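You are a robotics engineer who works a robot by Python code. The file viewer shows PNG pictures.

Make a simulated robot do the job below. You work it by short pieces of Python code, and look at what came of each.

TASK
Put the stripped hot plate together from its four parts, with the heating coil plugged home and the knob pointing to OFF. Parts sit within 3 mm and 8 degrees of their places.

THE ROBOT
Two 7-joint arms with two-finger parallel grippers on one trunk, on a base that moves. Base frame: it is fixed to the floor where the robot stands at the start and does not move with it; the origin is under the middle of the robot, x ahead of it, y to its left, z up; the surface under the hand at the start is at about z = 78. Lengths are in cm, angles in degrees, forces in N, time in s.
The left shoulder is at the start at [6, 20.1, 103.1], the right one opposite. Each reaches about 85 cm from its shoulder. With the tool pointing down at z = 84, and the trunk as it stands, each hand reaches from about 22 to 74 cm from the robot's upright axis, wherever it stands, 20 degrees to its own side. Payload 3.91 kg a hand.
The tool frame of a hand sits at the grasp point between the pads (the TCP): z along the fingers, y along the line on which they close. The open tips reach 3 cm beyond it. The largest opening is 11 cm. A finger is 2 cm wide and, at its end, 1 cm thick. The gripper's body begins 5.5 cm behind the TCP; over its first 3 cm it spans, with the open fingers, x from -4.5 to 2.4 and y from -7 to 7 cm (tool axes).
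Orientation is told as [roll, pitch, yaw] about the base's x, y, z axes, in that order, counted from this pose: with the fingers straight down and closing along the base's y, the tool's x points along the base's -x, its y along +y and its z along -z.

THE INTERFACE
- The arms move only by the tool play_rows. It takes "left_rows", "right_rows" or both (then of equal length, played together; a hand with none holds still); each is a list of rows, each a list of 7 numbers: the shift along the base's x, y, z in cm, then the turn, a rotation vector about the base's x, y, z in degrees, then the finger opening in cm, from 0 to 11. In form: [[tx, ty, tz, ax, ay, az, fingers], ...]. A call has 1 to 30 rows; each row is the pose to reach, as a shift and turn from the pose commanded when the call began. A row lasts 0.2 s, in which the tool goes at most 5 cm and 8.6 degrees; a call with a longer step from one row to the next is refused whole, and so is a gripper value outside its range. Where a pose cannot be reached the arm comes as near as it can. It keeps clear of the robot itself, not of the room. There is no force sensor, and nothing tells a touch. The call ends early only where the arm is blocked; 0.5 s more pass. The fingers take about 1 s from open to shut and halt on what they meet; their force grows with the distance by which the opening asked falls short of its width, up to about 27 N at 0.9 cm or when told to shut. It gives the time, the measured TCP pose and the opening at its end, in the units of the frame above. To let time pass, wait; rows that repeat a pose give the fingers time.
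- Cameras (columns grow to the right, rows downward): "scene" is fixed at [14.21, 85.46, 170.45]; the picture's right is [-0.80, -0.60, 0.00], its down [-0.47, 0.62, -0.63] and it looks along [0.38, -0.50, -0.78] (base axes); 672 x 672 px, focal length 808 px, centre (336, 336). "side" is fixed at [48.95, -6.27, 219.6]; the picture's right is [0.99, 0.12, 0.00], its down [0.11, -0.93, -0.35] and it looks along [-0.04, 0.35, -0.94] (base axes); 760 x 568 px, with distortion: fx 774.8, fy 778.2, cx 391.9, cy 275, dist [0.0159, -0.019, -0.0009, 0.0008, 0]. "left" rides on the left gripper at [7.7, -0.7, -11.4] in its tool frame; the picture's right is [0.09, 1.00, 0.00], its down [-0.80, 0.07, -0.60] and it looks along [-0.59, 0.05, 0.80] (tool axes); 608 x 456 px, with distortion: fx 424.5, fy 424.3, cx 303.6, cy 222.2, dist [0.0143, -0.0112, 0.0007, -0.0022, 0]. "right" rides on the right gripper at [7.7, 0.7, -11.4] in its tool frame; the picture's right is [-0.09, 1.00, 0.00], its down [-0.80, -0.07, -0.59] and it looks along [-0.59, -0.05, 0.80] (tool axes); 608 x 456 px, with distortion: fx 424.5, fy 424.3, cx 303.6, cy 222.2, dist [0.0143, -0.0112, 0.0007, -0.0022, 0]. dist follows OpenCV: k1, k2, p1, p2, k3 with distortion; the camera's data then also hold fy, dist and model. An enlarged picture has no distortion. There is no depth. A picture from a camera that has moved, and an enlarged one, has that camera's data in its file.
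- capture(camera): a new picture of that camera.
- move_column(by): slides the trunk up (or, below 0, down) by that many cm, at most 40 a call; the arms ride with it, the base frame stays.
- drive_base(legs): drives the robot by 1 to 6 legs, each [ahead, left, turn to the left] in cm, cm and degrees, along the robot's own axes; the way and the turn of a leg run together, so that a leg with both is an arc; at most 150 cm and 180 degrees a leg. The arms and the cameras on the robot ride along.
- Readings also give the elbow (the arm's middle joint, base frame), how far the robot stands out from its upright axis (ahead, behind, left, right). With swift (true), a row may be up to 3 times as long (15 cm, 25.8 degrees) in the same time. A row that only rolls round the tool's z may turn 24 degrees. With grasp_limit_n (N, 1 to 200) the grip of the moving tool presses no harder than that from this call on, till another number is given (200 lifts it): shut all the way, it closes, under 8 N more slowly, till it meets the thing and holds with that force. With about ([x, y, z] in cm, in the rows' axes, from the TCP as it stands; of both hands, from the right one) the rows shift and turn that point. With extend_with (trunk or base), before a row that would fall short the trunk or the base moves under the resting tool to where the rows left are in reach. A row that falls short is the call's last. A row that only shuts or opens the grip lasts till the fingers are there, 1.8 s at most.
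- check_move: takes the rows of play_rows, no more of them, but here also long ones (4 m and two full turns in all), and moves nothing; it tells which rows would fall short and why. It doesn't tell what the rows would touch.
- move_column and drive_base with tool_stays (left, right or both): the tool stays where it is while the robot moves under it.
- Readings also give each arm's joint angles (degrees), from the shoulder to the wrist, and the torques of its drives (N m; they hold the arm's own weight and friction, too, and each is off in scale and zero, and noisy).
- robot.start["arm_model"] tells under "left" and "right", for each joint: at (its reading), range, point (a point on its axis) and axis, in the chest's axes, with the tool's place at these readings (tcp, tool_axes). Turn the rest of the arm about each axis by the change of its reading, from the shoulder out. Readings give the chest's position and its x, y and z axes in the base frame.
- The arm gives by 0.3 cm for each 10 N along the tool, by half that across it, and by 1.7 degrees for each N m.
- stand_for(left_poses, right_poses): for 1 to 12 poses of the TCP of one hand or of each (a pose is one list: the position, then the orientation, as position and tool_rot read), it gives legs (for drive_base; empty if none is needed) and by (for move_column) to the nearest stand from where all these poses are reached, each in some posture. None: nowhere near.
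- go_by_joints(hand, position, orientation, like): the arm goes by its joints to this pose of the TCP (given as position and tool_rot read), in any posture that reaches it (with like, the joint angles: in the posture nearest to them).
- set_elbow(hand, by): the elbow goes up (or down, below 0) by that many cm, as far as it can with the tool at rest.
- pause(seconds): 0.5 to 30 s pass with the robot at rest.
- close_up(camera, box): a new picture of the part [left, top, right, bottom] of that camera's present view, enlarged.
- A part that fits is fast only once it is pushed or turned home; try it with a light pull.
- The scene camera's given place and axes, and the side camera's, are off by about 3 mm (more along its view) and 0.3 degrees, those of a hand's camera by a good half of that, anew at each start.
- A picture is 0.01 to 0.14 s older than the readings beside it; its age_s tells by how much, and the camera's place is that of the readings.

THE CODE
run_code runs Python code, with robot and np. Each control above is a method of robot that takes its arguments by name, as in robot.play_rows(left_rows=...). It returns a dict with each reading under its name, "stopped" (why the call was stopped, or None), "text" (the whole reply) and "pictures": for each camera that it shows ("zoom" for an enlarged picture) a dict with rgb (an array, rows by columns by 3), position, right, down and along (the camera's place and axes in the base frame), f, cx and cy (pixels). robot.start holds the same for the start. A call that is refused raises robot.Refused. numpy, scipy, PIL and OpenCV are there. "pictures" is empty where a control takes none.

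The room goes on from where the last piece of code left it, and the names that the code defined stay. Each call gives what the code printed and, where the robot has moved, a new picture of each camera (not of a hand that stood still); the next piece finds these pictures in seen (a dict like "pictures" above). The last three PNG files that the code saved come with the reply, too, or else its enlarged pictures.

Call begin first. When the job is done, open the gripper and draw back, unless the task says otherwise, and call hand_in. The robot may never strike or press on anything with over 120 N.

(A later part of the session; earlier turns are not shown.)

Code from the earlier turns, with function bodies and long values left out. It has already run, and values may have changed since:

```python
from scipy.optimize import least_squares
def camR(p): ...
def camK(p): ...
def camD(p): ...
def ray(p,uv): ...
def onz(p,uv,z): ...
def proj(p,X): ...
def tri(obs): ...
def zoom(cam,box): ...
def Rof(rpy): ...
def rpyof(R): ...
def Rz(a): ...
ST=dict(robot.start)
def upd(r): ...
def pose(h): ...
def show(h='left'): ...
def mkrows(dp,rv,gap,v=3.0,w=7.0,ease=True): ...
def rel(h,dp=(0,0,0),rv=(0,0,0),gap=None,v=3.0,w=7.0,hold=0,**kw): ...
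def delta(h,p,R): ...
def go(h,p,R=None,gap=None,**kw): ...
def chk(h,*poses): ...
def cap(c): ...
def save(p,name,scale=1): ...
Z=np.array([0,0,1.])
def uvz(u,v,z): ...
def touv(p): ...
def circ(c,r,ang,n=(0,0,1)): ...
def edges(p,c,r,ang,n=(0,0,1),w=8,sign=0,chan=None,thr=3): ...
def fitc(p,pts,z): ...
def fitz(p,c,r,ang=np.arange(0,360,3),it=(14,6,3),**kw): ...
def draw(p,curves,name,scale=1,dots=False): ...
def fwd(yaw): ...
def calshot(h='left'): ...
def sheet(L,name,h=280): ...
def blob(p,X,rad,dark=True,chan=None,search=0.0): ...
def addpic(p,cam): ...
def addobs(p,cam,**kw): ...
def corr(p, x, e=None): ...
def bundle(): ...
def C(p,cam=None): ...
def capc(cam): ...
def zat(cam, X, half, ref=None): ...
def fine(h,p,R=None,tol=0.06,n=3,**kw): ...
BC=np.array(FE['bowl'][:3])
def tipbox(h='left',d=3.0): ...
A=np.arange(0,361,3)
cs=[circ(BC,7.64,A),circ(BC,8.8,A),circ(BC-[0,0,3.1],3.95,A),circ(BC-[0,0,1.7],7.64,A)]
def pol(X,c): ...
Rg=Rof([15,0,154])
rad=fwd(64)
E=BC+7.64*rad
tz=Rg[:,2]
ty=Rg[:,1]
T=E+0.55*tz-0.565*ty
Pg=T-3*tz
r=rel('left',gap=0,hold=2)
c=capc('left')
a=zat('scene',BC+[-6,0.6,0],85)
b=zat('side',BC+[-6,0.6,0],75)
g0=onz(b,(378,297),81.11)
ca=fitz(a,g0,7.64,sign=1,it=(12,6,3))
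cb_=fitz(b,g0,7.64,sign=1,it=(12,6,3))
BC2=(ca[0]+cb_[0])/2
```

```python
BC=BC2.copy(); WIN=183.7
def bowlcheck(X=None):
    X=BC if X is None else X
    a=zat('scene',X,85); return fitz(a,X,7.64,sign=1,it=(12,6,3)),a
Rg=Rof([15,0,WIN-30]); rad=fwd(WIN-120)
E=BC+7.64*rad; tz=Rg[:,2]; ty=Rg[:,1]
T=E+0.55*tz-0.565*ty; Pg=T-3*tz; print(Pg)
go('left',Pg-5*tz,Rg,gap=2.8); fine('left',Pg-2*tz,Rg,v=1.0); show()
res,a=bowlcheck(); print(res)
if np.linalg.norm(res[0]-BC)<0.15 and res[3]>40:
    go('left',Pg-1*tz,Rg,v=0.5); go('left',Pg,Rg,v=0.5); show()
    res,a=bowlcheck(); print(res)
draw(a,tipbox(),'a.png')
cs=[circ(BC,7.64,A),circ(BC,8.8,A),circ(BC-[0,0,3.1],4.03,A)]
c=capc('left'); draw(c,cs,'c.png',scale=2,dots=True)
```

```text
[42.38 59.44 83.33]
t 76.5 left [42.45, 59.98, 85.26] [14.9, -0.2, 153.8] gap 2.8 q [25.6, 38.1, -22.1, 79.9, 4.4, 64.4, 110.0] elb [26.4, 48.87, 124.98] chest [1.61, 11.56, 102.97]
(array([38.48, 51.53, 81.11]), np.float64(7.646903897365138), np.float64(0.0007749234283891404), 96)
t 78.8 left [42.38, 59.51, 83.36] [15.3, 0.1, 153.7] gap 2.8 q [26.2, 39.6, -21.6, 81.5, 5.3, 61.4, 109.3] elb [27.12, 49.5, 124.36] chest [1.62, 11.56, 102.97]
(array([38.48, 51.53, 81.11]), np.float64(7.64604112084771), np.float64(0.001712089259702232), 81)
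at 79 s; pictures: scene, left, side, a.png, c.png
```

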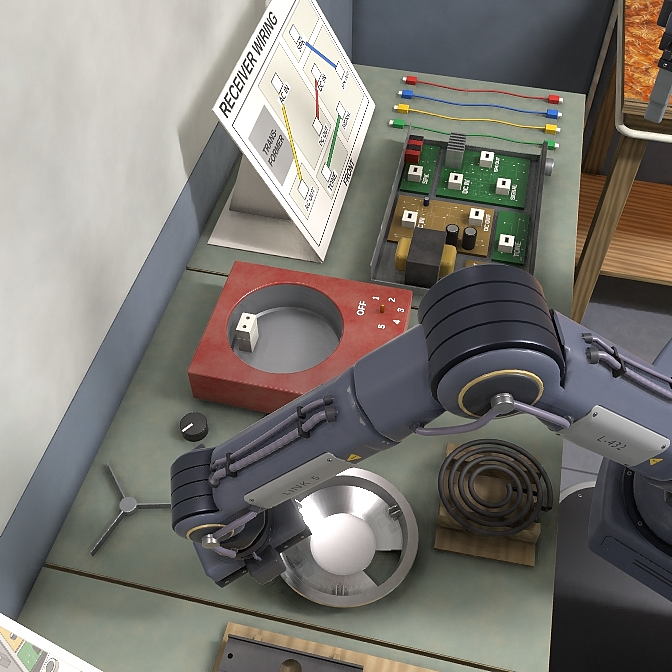

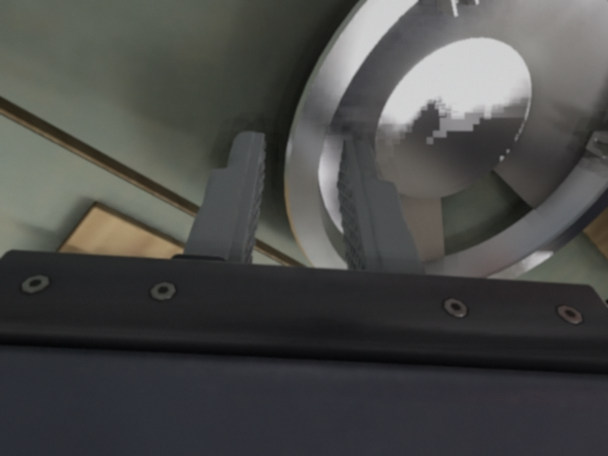

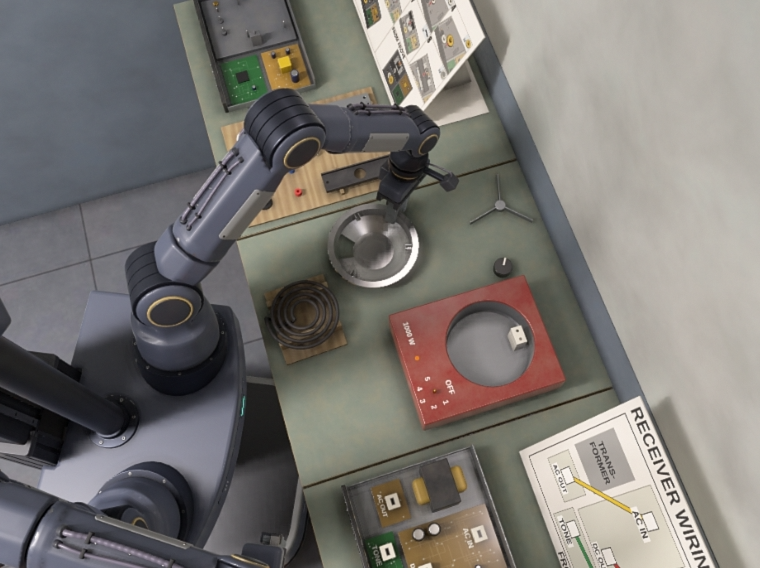

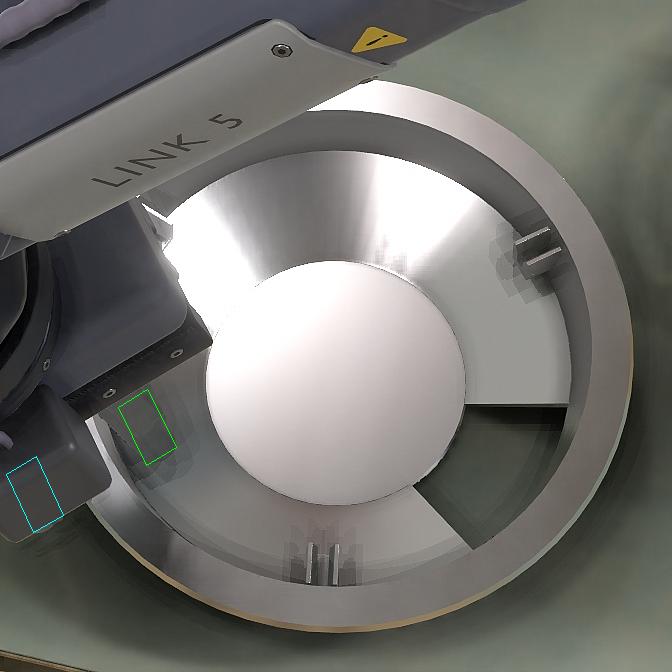

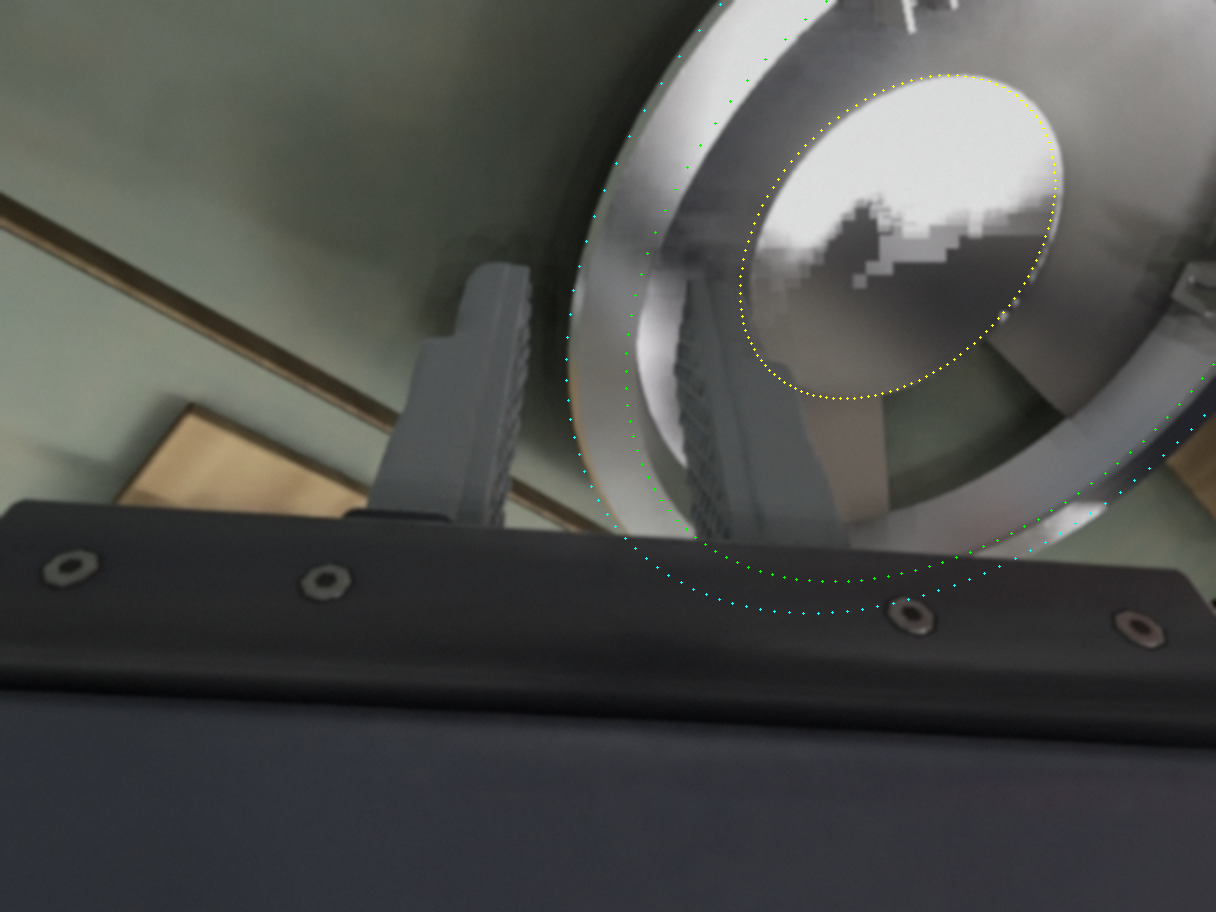

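```python
def fit3(pics,c,n,rs=((7.645,0,1),),it=(14,7,3),ang=np.arange(0,360,3)):
    # pose (centre, normal) of known circles: rs = (radius, height along the normal, edge sign)
    c=np.array(c,float); n=np.array(n,float)
    for w in it:
        E=[(p,r,h,edges(p,c+h*n,r,ang,n=n,w=w,sign=s)) for p in pics for r,h,s in rs]
        E=[(np.array(p['position']),ray(p,e),r,h) for p,r,h,e in E if len(e)>3]
        def f(x):
            nn=np.array([x[3],x[4],1.]);nn/=np.linalg.norm(nn);out=[]
            for o,d,r,h in E:
                cc=x[:3]+h*nn; X=o+d*(((cc-o)@nn)/(d@nn))[:,None]; out.append(np.linalg.norm(X-cc,axis=1)-r)
            return np.concatenate(out)
        s=least_squares(f,np.r_[c,n[:2]/n[2]],loss='cauchy',f_scale=0.02)
        c=s.x[:3]; n=np.r_[s.x[3:],1]; n/=np.linalg.norm(n)
    return c,n,float(np.median(np.abs(s.fun))),int((np.abs(s.fun)<0.02).sum()),len(s.fun)
BR=((7.645,0,1),(4.05,-3.1,0))
rel('left',gap=1.8,hold=1); rel('left',gap=0,hold=2); show()
a=zat('scene',BC,90); b=zat('side',BC,75); print(fit3([a,b],BC,Z,BR))
rel('left',[0,0,1.5],v=0.5); show()
a=zat('scene',BC+[0,0,1.5],90); b=zat('side',BC+[0,0,1.5],75); res=fit3([a,b],BC+[0,0,1.2],Z,BR,it=(20,14,7,3)); print(res)
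cs=[circ(res[0],7.645,A,res[1]),circ(res[0]-3.1*res[1],4.05,A,res[1])]
draw(a,cs,'a.png',dots=True);draw(b,cs,'b.png',dots=True)
```

```text
t 80.7 left [42.38, 59.53, 83.38] [15.5, 0.3, 153.5] gap 1.15 q [26.4, 39.8, -21.5, 81.1, 5.4, 62.0, 109.1] elb [27.07, 49.66, 124.22] chest [1.61, 11.55, 102.97]
(array([38.53, 51.59, 81.1 ]), array([0.01, 0.  , 1.  ]), 0.017666038848652477, 199, 354)
t 81.9 left [42.22, 59.47, 84.86] [15.4, 0.2, 153.6] gap 1.06 q [25.5, 37.8, -22.0, 81.4, 4.9, 63.6, 109.7] elb [26.05, 49.2, 124.91] chest [1.62, 11.55, 102.97]
(array([38.56, 51.65, 81.64]), array([-0.04, -0.13,  0.99]), 0.018623795403114762, 194, 371)
at 82 s; pictures: scene, left, side, a.png, b.png
```

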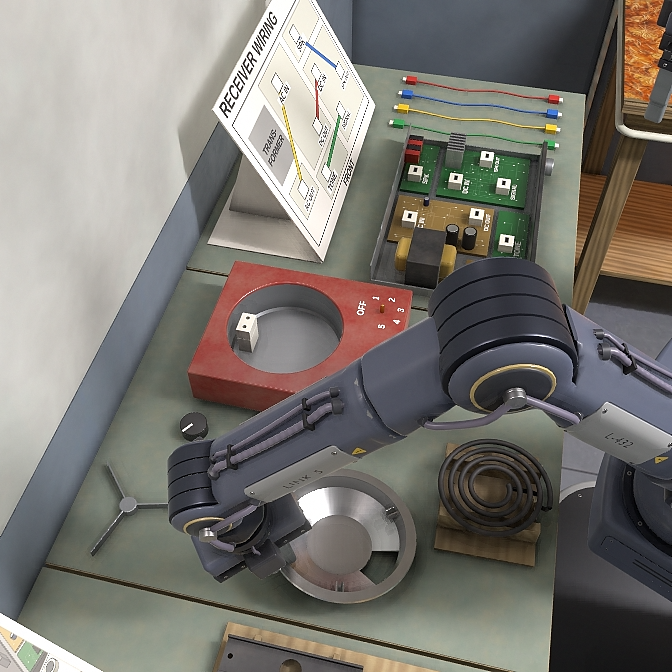

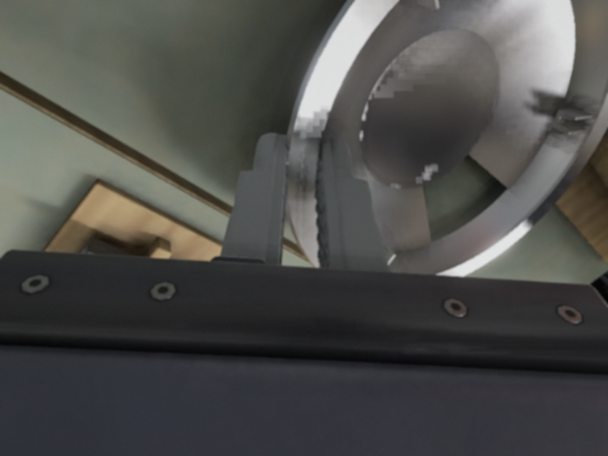

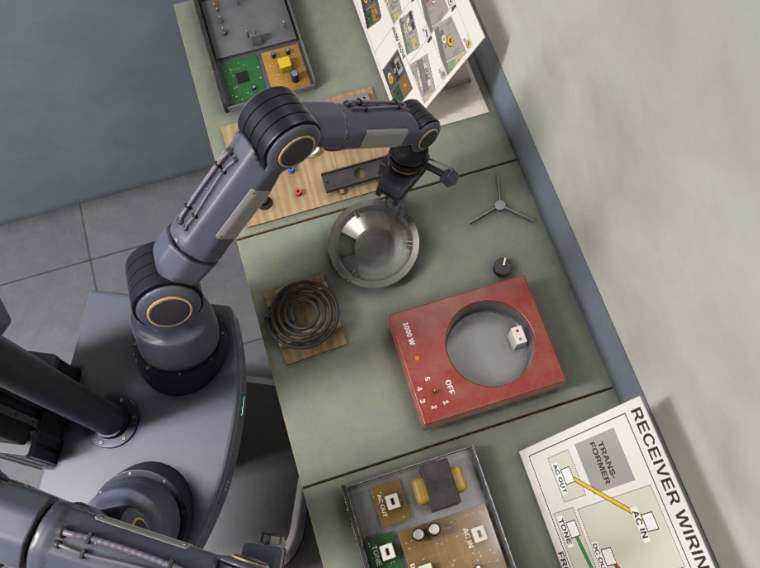

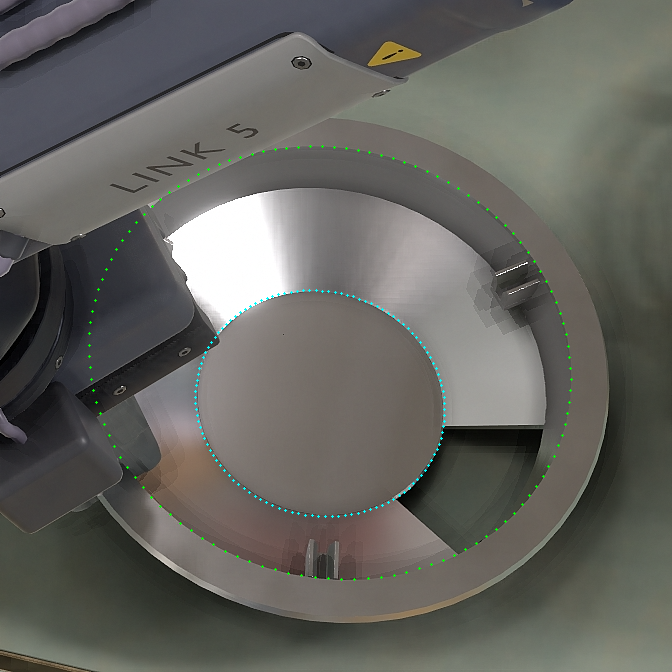

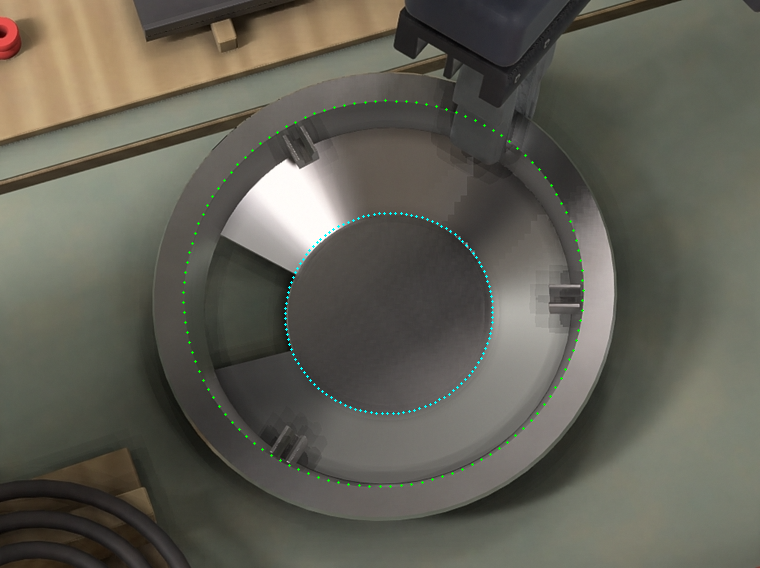

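```python
def bowlpose(c,n,it=(20,14,7,3),cams=('scene','side')):
    P=[zat(k,c,90 if k=='scene' else 75) for k in cams]
    res=fit3(P,c,n,BR,it=it); return res,P
def tilt(n): return np.degrees(np.arccos(n[2])).round(1),(np.degrees(np.arctan2(n[1],n[0]))%360).round(0)
print(ST['left_joint torques'])
for i in range(2):
    rel('left',[0,0,0.4],v=0.4); show()
    res,P=bowlpose(res[0]+[0,0,0.2],res[1]); print(res,tilt(res[1]),ST['left_joint torques'])
cs=[circ(res[0],7.645,A,res[1]),circ(res[0]-3.1*res[1],4.05,A,res[1])]
draw(P[1],cs,'b.png',dots=True)
c=capc('left'); z=zoom('left',[220,110,400,245]); save(z,'c.png')
```

```text
[-3.71, -15.56, 0.66, -4.45, 0.11, 0.31, 0.02]
t 82.3 left [42.27, 59.54, 85.2] [15.4, 0.1, 153.7] gap 1.05 q [25.2, 37.5, -22.1, 81.4, 4.8, 63.9, 109.9] elb [26.4, 49.07, 125.46] chest [1.61, 11.55, 102.97]
(array([38.63, 51.61, 81.74]), array([-0.05, -0.16,  0.99]), 0.016819550282096696, 187, 358) (np.float64(9.6), np.float64(254.0)) [-3.83, -16.03, 0.62, -4.03, 0.23, 0.34, 0.06]
t 82.9 left [42.3, 59.46, 85.62] [15.4, 0.2, 153.7] gap 1.07 q [25.1, 37.2, -22.2, 81.0, 4.8, 64.5, 110.0] elb [26.04, 48.74, 125.55] chest [1.61, 11.55, 102.97]
(array([38.73, 51.72, 81.86]), array([-0.06, -0.2 ,  0.98]), 0.019144193028671985, 178, 339) (np.float64(11.8), np.float64(254.0)) [-3.84, -15.8, 0.67, -4.71, 0.09, 0.29, 0.04]
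at 83 s; pictures: scene, left, side, b.png, c.png
```

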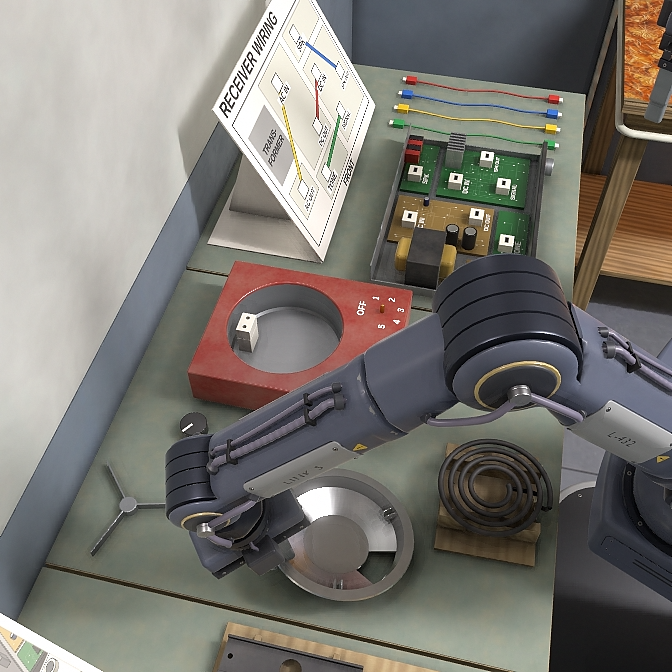

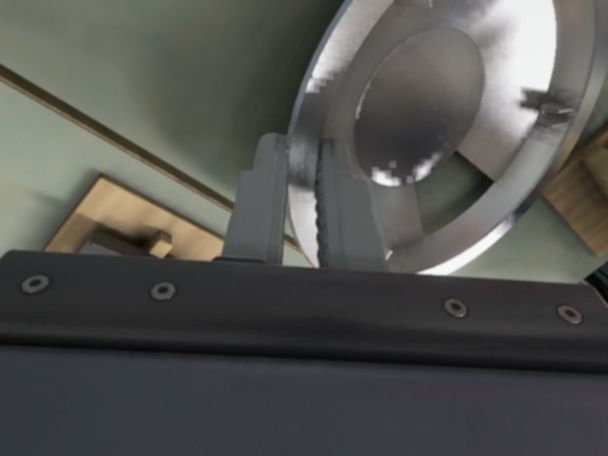

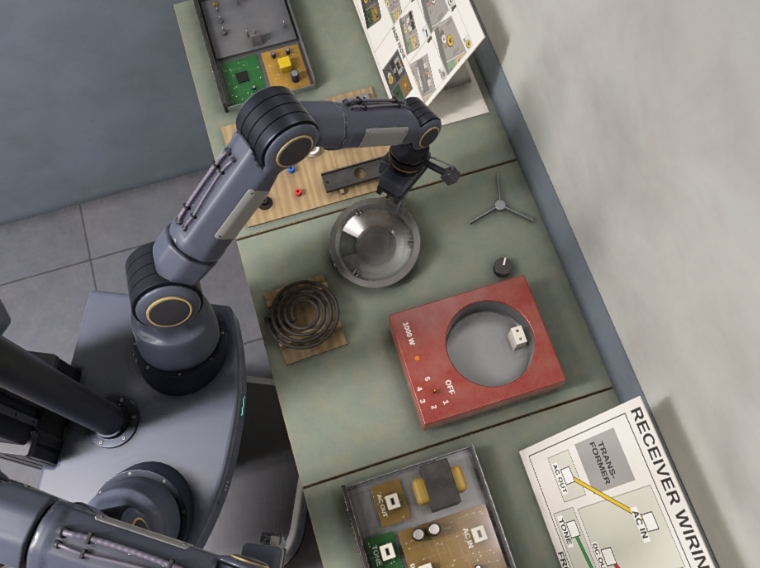

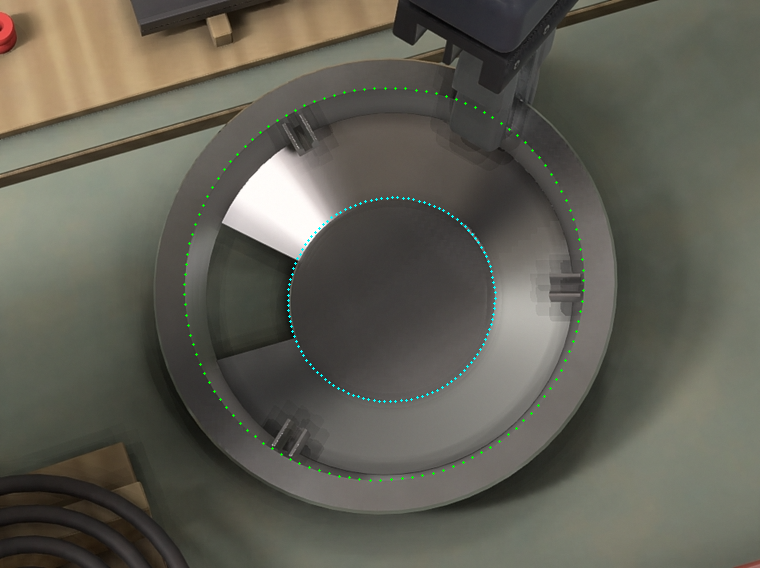

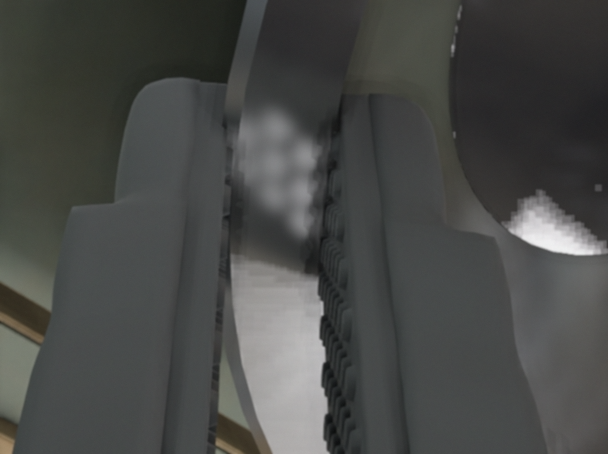

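```python
go('left',Pg,Rg,v=0.5); show()
res,P=bowlpose(BC,Z); print(res,tilt(res[1]))
def rimpose(c,phi,side,lean=15,d=0.55):
    # side=+1: tool y points to the bowl's centre, -1: away from it
    R=Rof([lean*side,0,phi+90*side]); tz=R[:,2]; ty=R[:,1]*side
    E=np.array(c)+7.64*fwd(phi); T=E+d*tz-0.565*ty
    return T-3*tz,R
B0=np.array([44.6,50.5,81.11]); WB=np.array([62.1,33.41,85.05])
for phi in (54,67):
  for s in (1,-1):
    for c_ in (B0,WB+[0,0,5],WB):
        print(phi,s,c_,'R',chk('right',rimpose(c_,phi+180,s))[:150],'| L',chk('left',rimpose(c_,phi,s))[:150])
```

```text
t 84.6 left [42.38, 59.32, 83.2] [15.3, -0.3, 153.5] gap 1.16 q [25.7, 39.8, -22.1, 81.2, 5.2, 61.8, 109.6] elb [27.21, 49.03, 124.36] chest [1.61, 11.55, 102.97]
(array([38.65, 51.5 , 81.14]), array([ 0.  , -0.01,  1.  ]), 0.01889646454982241, 184, 355) (np.float64(0.4), np.float64(276.0))
54 1 [44.6  50.5  81.11] R every row is in reach | L every row is in reach
54 1 [62.1  33.41 90.05] R every row is in reach | L every row is in reach
54 1 [62.1  33.41 85.05] R every row is in reach | L every row is in reach
54 -1 [44.6  50.5  81.11] R every row is in reach | L left hand would fall short: row 1 (row 1: joint 7 at its end (1 is at the shoulder); short by 3.4 cm and 75.0 degrees; another posture of the arm reac
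54 -1 [62.1  33.41 90.05] R every row is in reach | L left hand would fall short: row 1 (row 1: joint 7 at its end (1 is at the shoulder); short by 17.3 cm and 91.0 degrees; another posture of the arm rea
54 -1 [62.1  33.41 85.05] R every row is in reach | L left hand would fall short: row 1 (row 1: joint 7 at its end (1 is at the shoulder); short by 16.8 cm and 91.0 degrees; another posture of the arm rea
67 1 [44.6  50.5  81.11] R every row is in reach | L every row is in reach
67 1 [62.1  33.41 90.05] R every row is in reach | L every row is in reach
67 1 [62.1  33.41 85.05] R every row is in reach | L every row is in reach
67 -1 [44.6  50.5  81.11] R every row is in reach | L every row is in reach
67 -1 [62.1  33.41 90.05] R every row is in reach | L every row is in reach
67 -1 [62.1  33.41 85.05] R every row is in reach | L every row is in reach
at 85 s; pictures: scene, left, side, 163_zoom.png, 164_zoom.png
```

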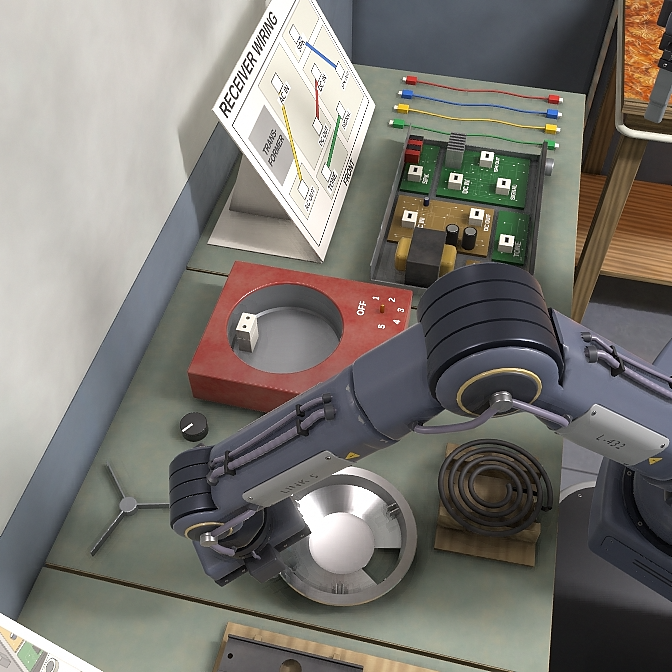

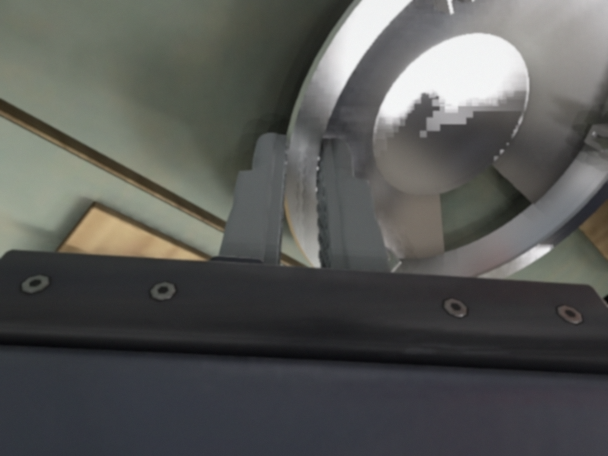

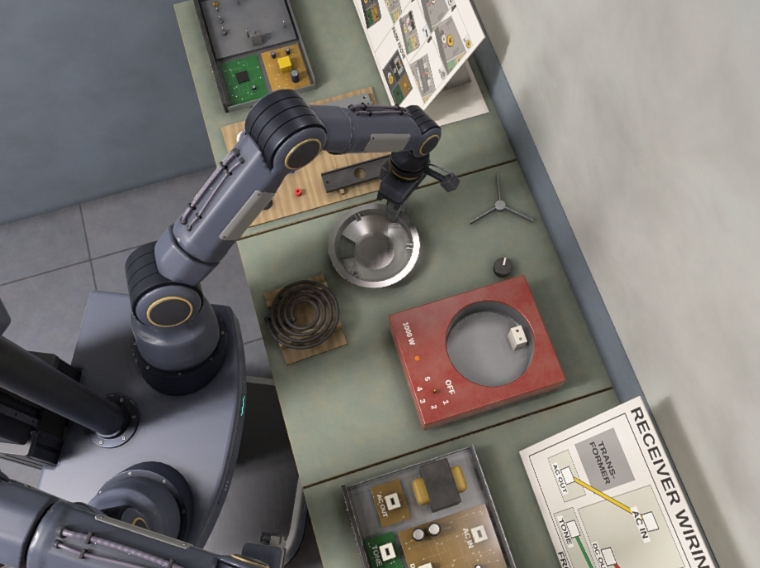

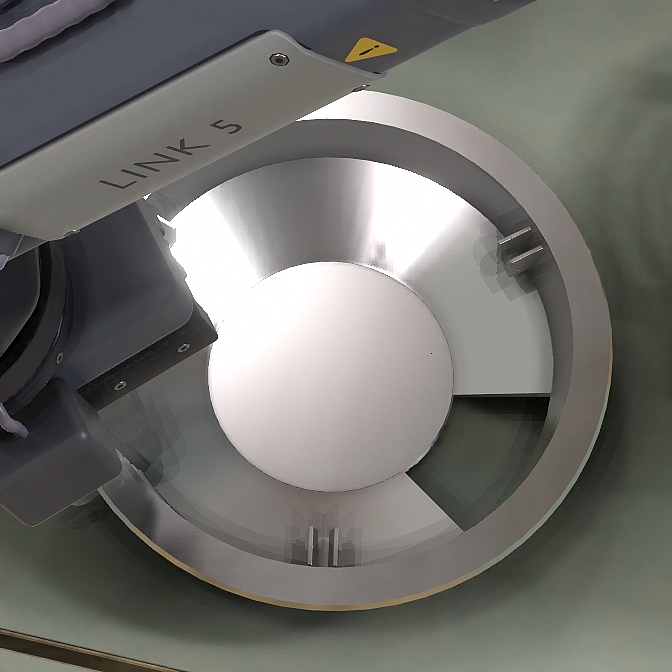

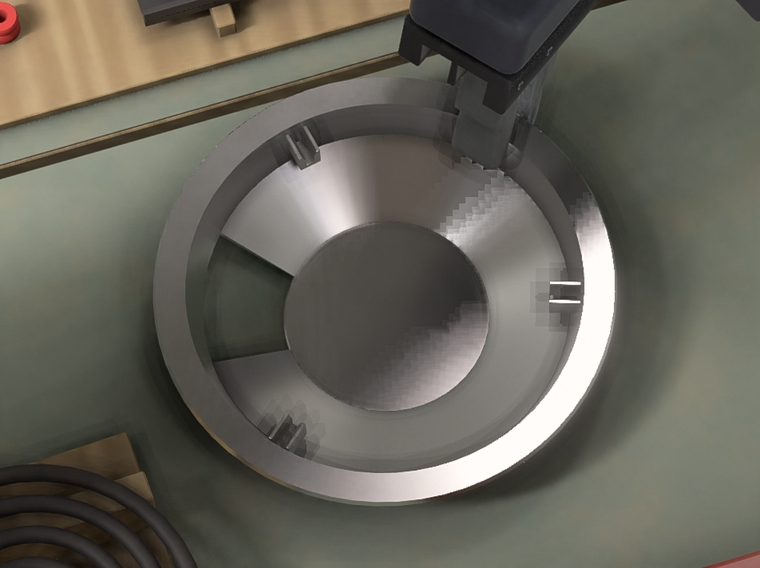

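```python
BC=res[0].copy()
B0=np.array([43.8,52.0,81.11])
rel('left',[0,0,0.3]); 
rel('left',np.r_[(B0-BC)[:2],0],v=1.0); show()
for k in range(2):
    p,R=pose('left')
    rel('left',[0,0,83.5-p[2]],[0,0,-79.8],w=4.5,about=[float(x) for x in np.r_[(B0-p)[:2],0]]); show()
res,P=bowlpose(B0,Z); print(res,tilt(res[1]))
```

```text
t 86.8 left [47.36, 60.11, 83.71] [14.9, -0.2, 153.5] gap 1.14 q [24.7, 45.8, -21.5, 69.0, 6.3, 68.3, 112.5] elb [29.73, 48.98, 121.79] chest [1.62, 11.55, 102.97]
t 91.0 left [52.59, 49.81, 83.59] [15.4, -0.3, 74.0] gap 1.14 q [10.7, 49.7, -11.8, 71.8, -20.4, 67.2, 67.4] elb [33.0, 43.55, 122.05] chest [1.64, 11.51, 102.98]
t 95.1 left [43.08, 43.0, 83.55] [15.2, -0.3, -5.9] gap 1.14 q [3.9, 32.9, -6.7, 114.3, -54.7, 38.7, 30.6] elb [26.0, 42.43, 129.16] chest [1.59, 11.5, 102.96]
(array([43.71, 51.59, 81.24]), array([0.03, 0.03, 1.  ]), 0.020726825450240405, 164, 330) (np.float64(2.1), np.float64(46.0))
at 95 s; pictures: scene, left, side, 194_zoom.png, 195_zoom.png
```

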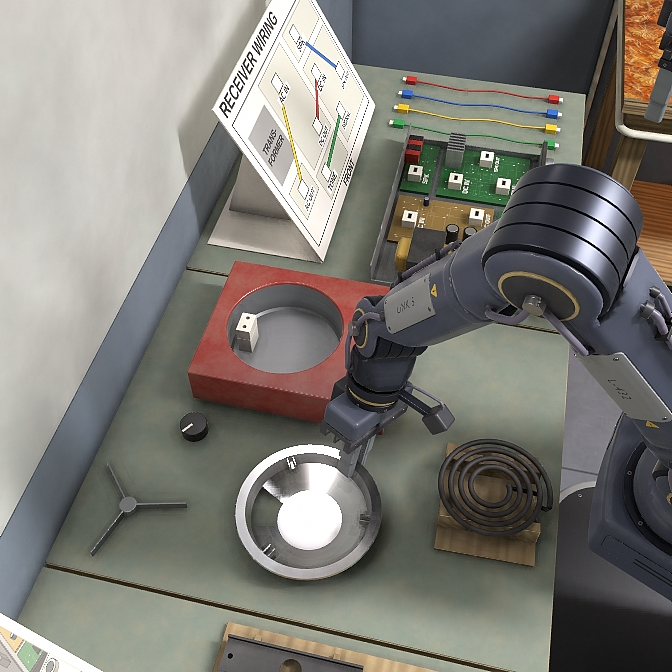

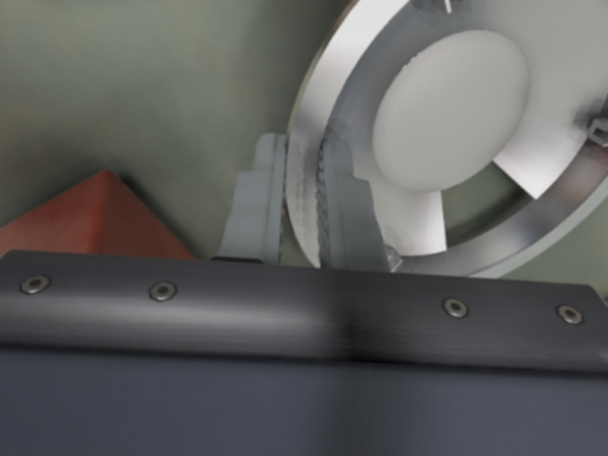

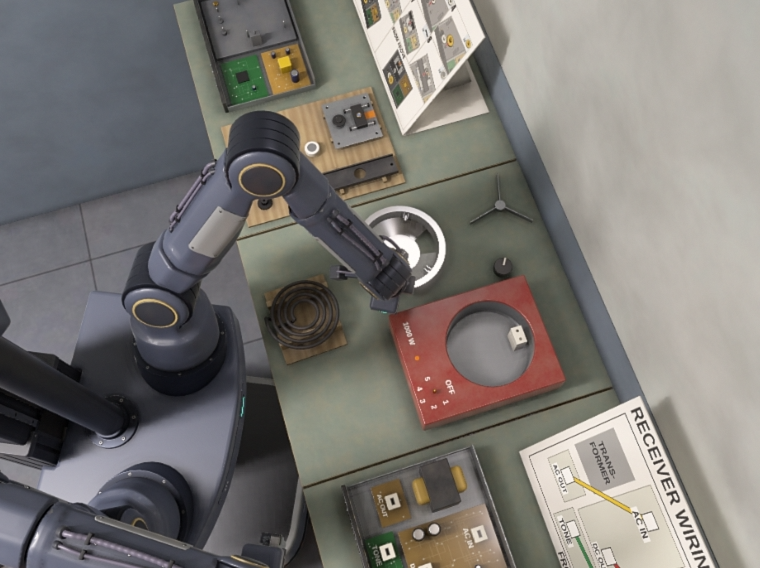

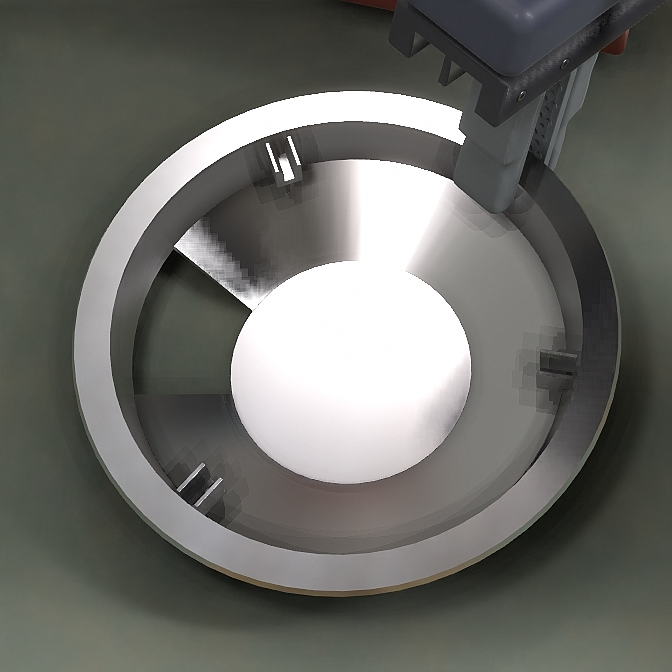

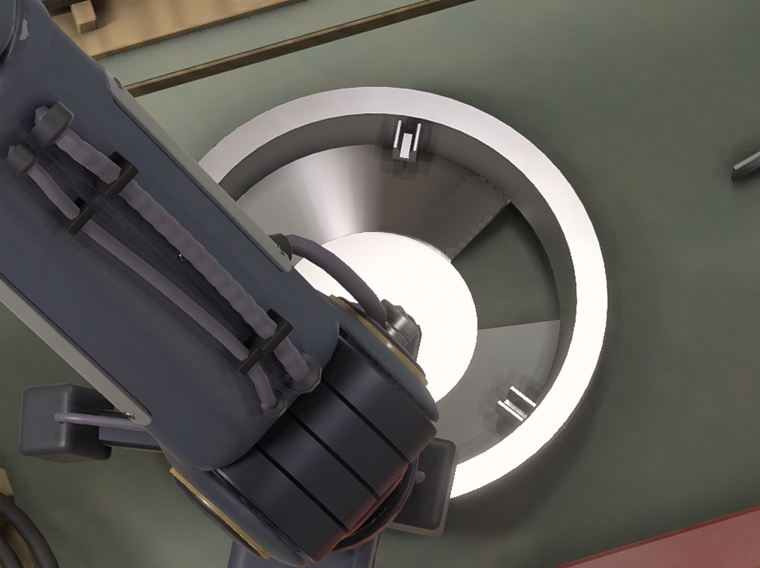

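```python
rel('left',[0,0,-0.25]); rel('left',gap=2.8,hold=2)
p,R=pose('left'); rel('left',-3*R[:,2],v=1.5); rel('left',[0,0,8])
PL,RL=rimpose(B0,67,-1)
go('left',PL-14*RL[:,2]+[0,3,0],RL); show()
res,P=bowlpose(B0,Z); print(res,tilt(res[1]))
save(P[0],'a.png');save(P[1],'b.png')
```

```text
t 101.6 left [48.43, 66.45, 97.14] [-15.1, 0.0, -22.8] gap 2.86 q [38.6, 41.7, 2.6, 45.5, -9.9, 93.6, -58.7] elb [25.19, 53.29, 121.8] chest [1.63, 11.59, 103.05]
(array([43.68, 51.53, 81.11]), array([0.01, 0.  , 1.  ]), 0.024532409801533372, 195, 398) (np.float64(0.3), np.float64(1.0))
at 102 s; pictures: scene, left, side, a.png, b.png
```

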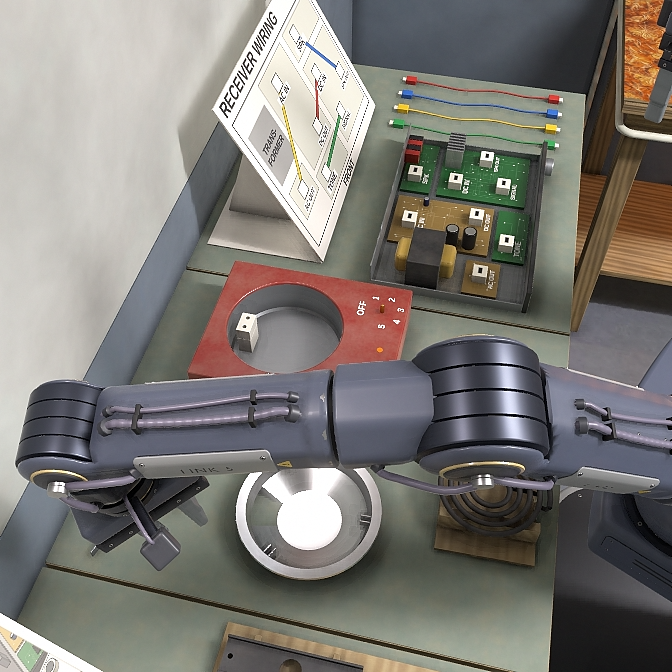

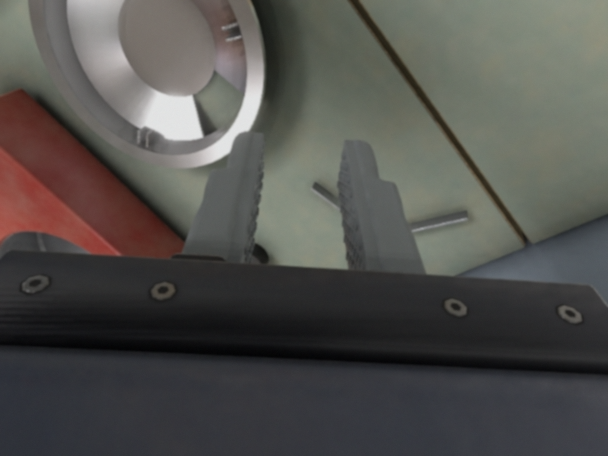

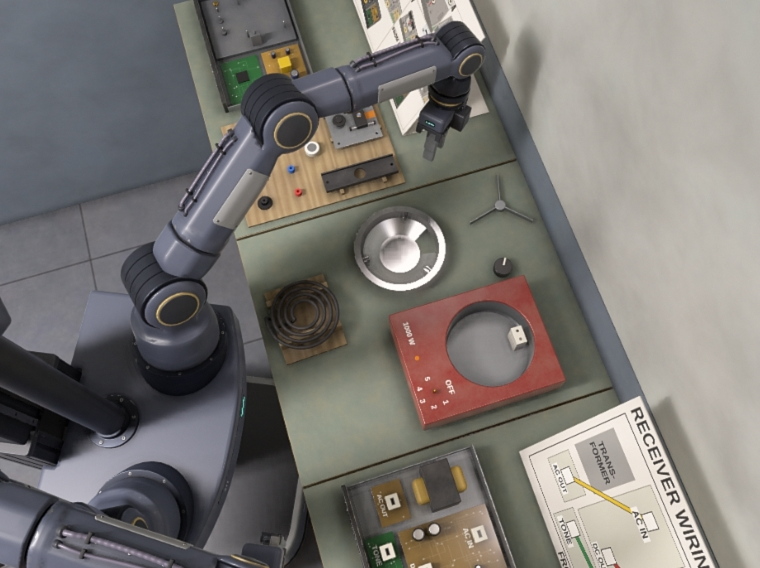

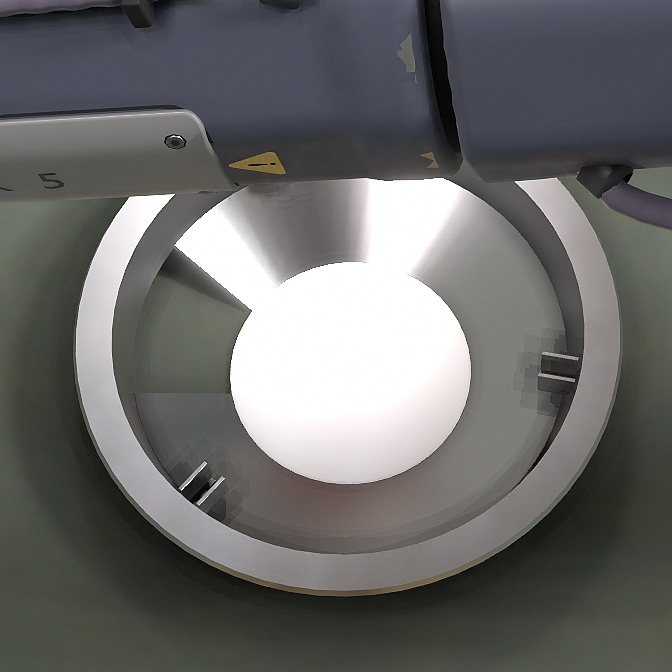

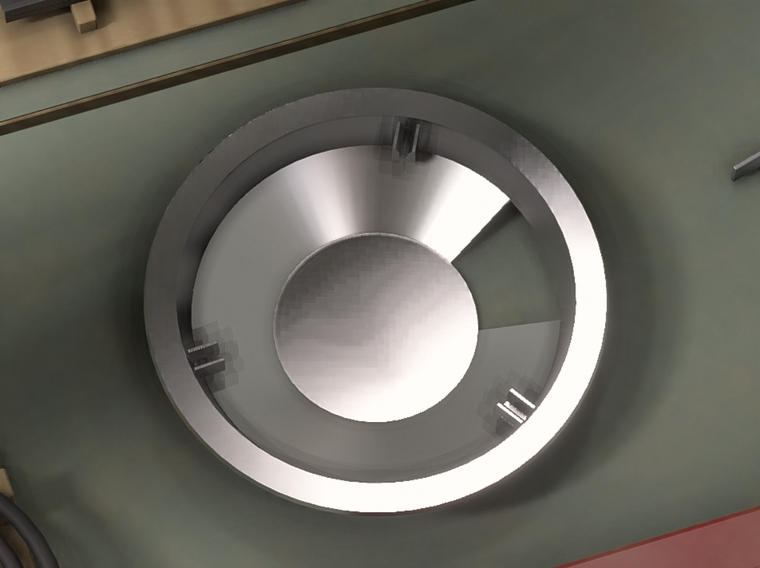

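```python
BC=np.r_[fitz(P[1],res[0],7.645,sign=1,it=(6,3))[0][:2],81.11]; print(BC,fitz(P[0],BC,7.645,sign=1,it=(6,3)))
print(pol(onz(P[1],[(510,201),(560,320)],79.35),BC),pol(onz(P[0],[(175,246),(134,393)],79.35),BC))
PHI=66
PL,RL=rimpose(BC,PHI,-1,lean=16); PR,RR=rimpose(BC,PHI+180,1,lean=16)
go('left',PL-5*RL[:,2],RL); show()
print(chk('right',([38,15,105],[0,0,-10]),(PR-14*RR[:,2],RR),(PR,RR)))
go('right',[38,15,105],[0,0,-10],gap=2.8); show('right')
go('right',PR-12*RR[:,2],RR); show('right')
```

```text
[43.68 51.53 81.11] (array([43.69, 51.52, 81.11]), np.float64(7.644516757093714), np.float64(0.000710262771793424), 89)
[[ 7.09 48.26 79.35]
 [ 7.15  4.   79.35]] [[ 7.11  3.9  79.35]
 [ 7.13 48.81 79.35]]
t 103.6 left [47.95, 60.58, 88.04] [-16.2, 0.0, -24.4] gap 2.86 q [37.4, 41.5, 2.7, 65.3, -10.2, 75.5, -55.4] elb [25.35, 52.83, 122.08] chest [1.63, 11.59, 103.05]
every row is in reach
t 106.3 right [38.03, 15.03, 104.94] [0.3, -0.1, -10.0] gap 2.79 q [90.7, -52.8, 104.8, 93.5, 32.3, 78.7, 19.6] elb [7.59, 9.71, 131.56] chest [1.53, 11.82, 103.07]
t 109.0 right [38.73, 40.36, 94.84] [15.5, -0.1, -23.8] gap 2.79 q [94.2, -77.9, 118.8, 68.4, 58.3, 65.8, 50.4] elb [9.97, 19.79, 121.02] chest [1.62, 11.66, 103.04]
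at 109 s; pictures: scene, right, left, side
```

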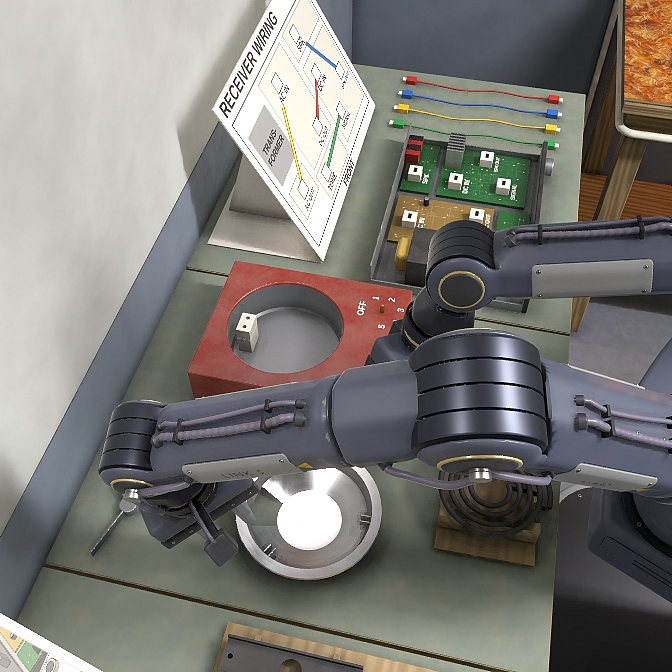

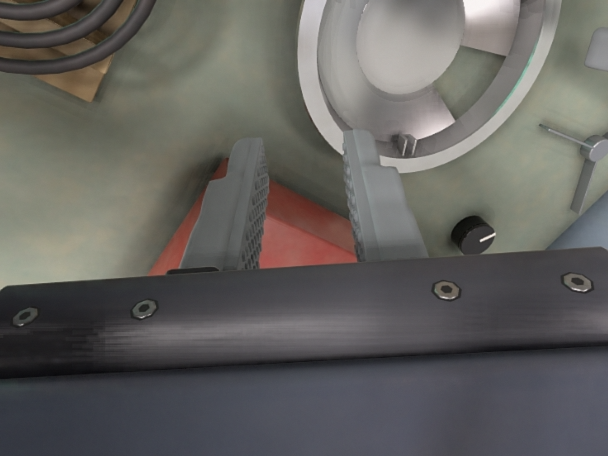

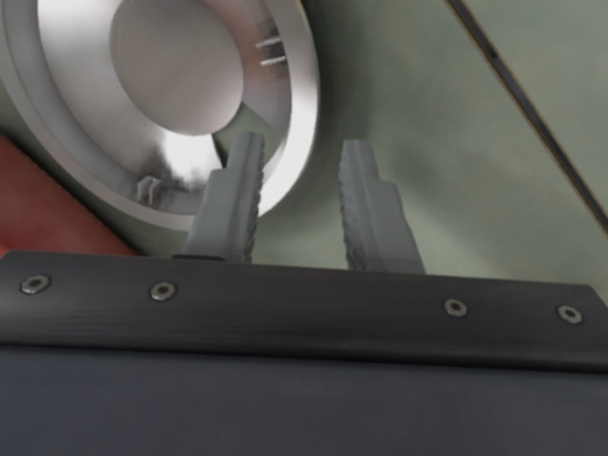

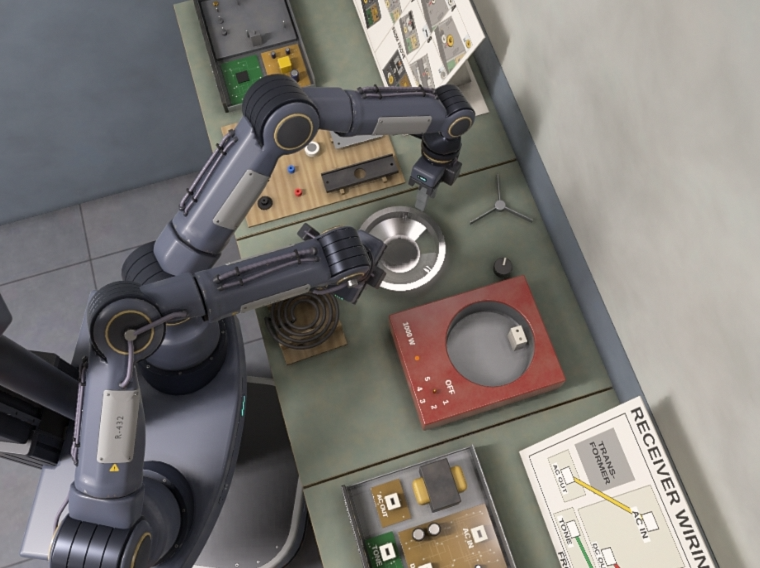

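```python
RC=[cap('right')]
r=upd(robot.set_elbow(hand='right',by=6)); show('right')
go('right',PR-5*RR[:,2],RR); show('right')
RC.append(cap('right'))
fine('right',PR-2*RR[:,2],RR,v=1.0); show('right')
fine('left',PL-2*RL[:,2],RL,v=1.0); show()
d=np.r_[(WB-BC)[:2],0]
rows=[[0,0,-2,0,0,0,2.8],[0,0,6.5,0,0,0,2.8],[d[0]/2,d[1]/2,6.5,0,0,0,2.8],[d[0],d[1],6.5,0,0,0,2.8],[d[0],d[1],2,0,0,0,2.8]]
rows=[list(map(float,x)) for x in rows]
print(robot.check_move(left_rows=rows,right_rows=rows)['text'])
print(bowlcheck()[0])
```

```text
t 110.1 right [38.77, 40.33, 94.86] [15.6, -0.1, -23.8] gap 2.79 q [104.9, -66.6, 146.1, 68.5, 28.1, 54.3, 64.2] elb [15.49, 15.18, 125.97] chest [1.65, 11.64, 103.04]
t 111.3 right [39.32, 42.26, 87.92] [16.0, 0.1, -24.1] gap 2.79 q [103.3, -77.5, 140.1, 65.9, 41.3, 50.8, 58.6] elb [15.19, 18.8, 120.91] chest [1.57, 11.78, 103.07]
t 114.1 right [39.99, 43.0, 85.22] [16.4, -0.1, -23.6] gap 2.79 q [104.6, -81.0, 140.9, 64.2, 42.6, 48.5, 57.6] elb [16.16, 19.68, 119.21] chest [1.57, 11.78, 103.07]
t 117.0 left [47.48, 60.11, 85.44] [-15.9, -0.3, -23.9] gap 2.86 q [37.9, 42.8, 2.4, 68.5, -10.2, 70.8, -55.0] elb [25.91, 53.63, 121.53] chest [1.57, 11.78, 103.07]
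every row is in reach
(array([43.68, 51.52, 81.11]), np.float64(7.64167782668993), np.float64(0.0061891746013236215), 57)
at 117 s; pictures: scene, right, left, side, 223_zoom.png
```

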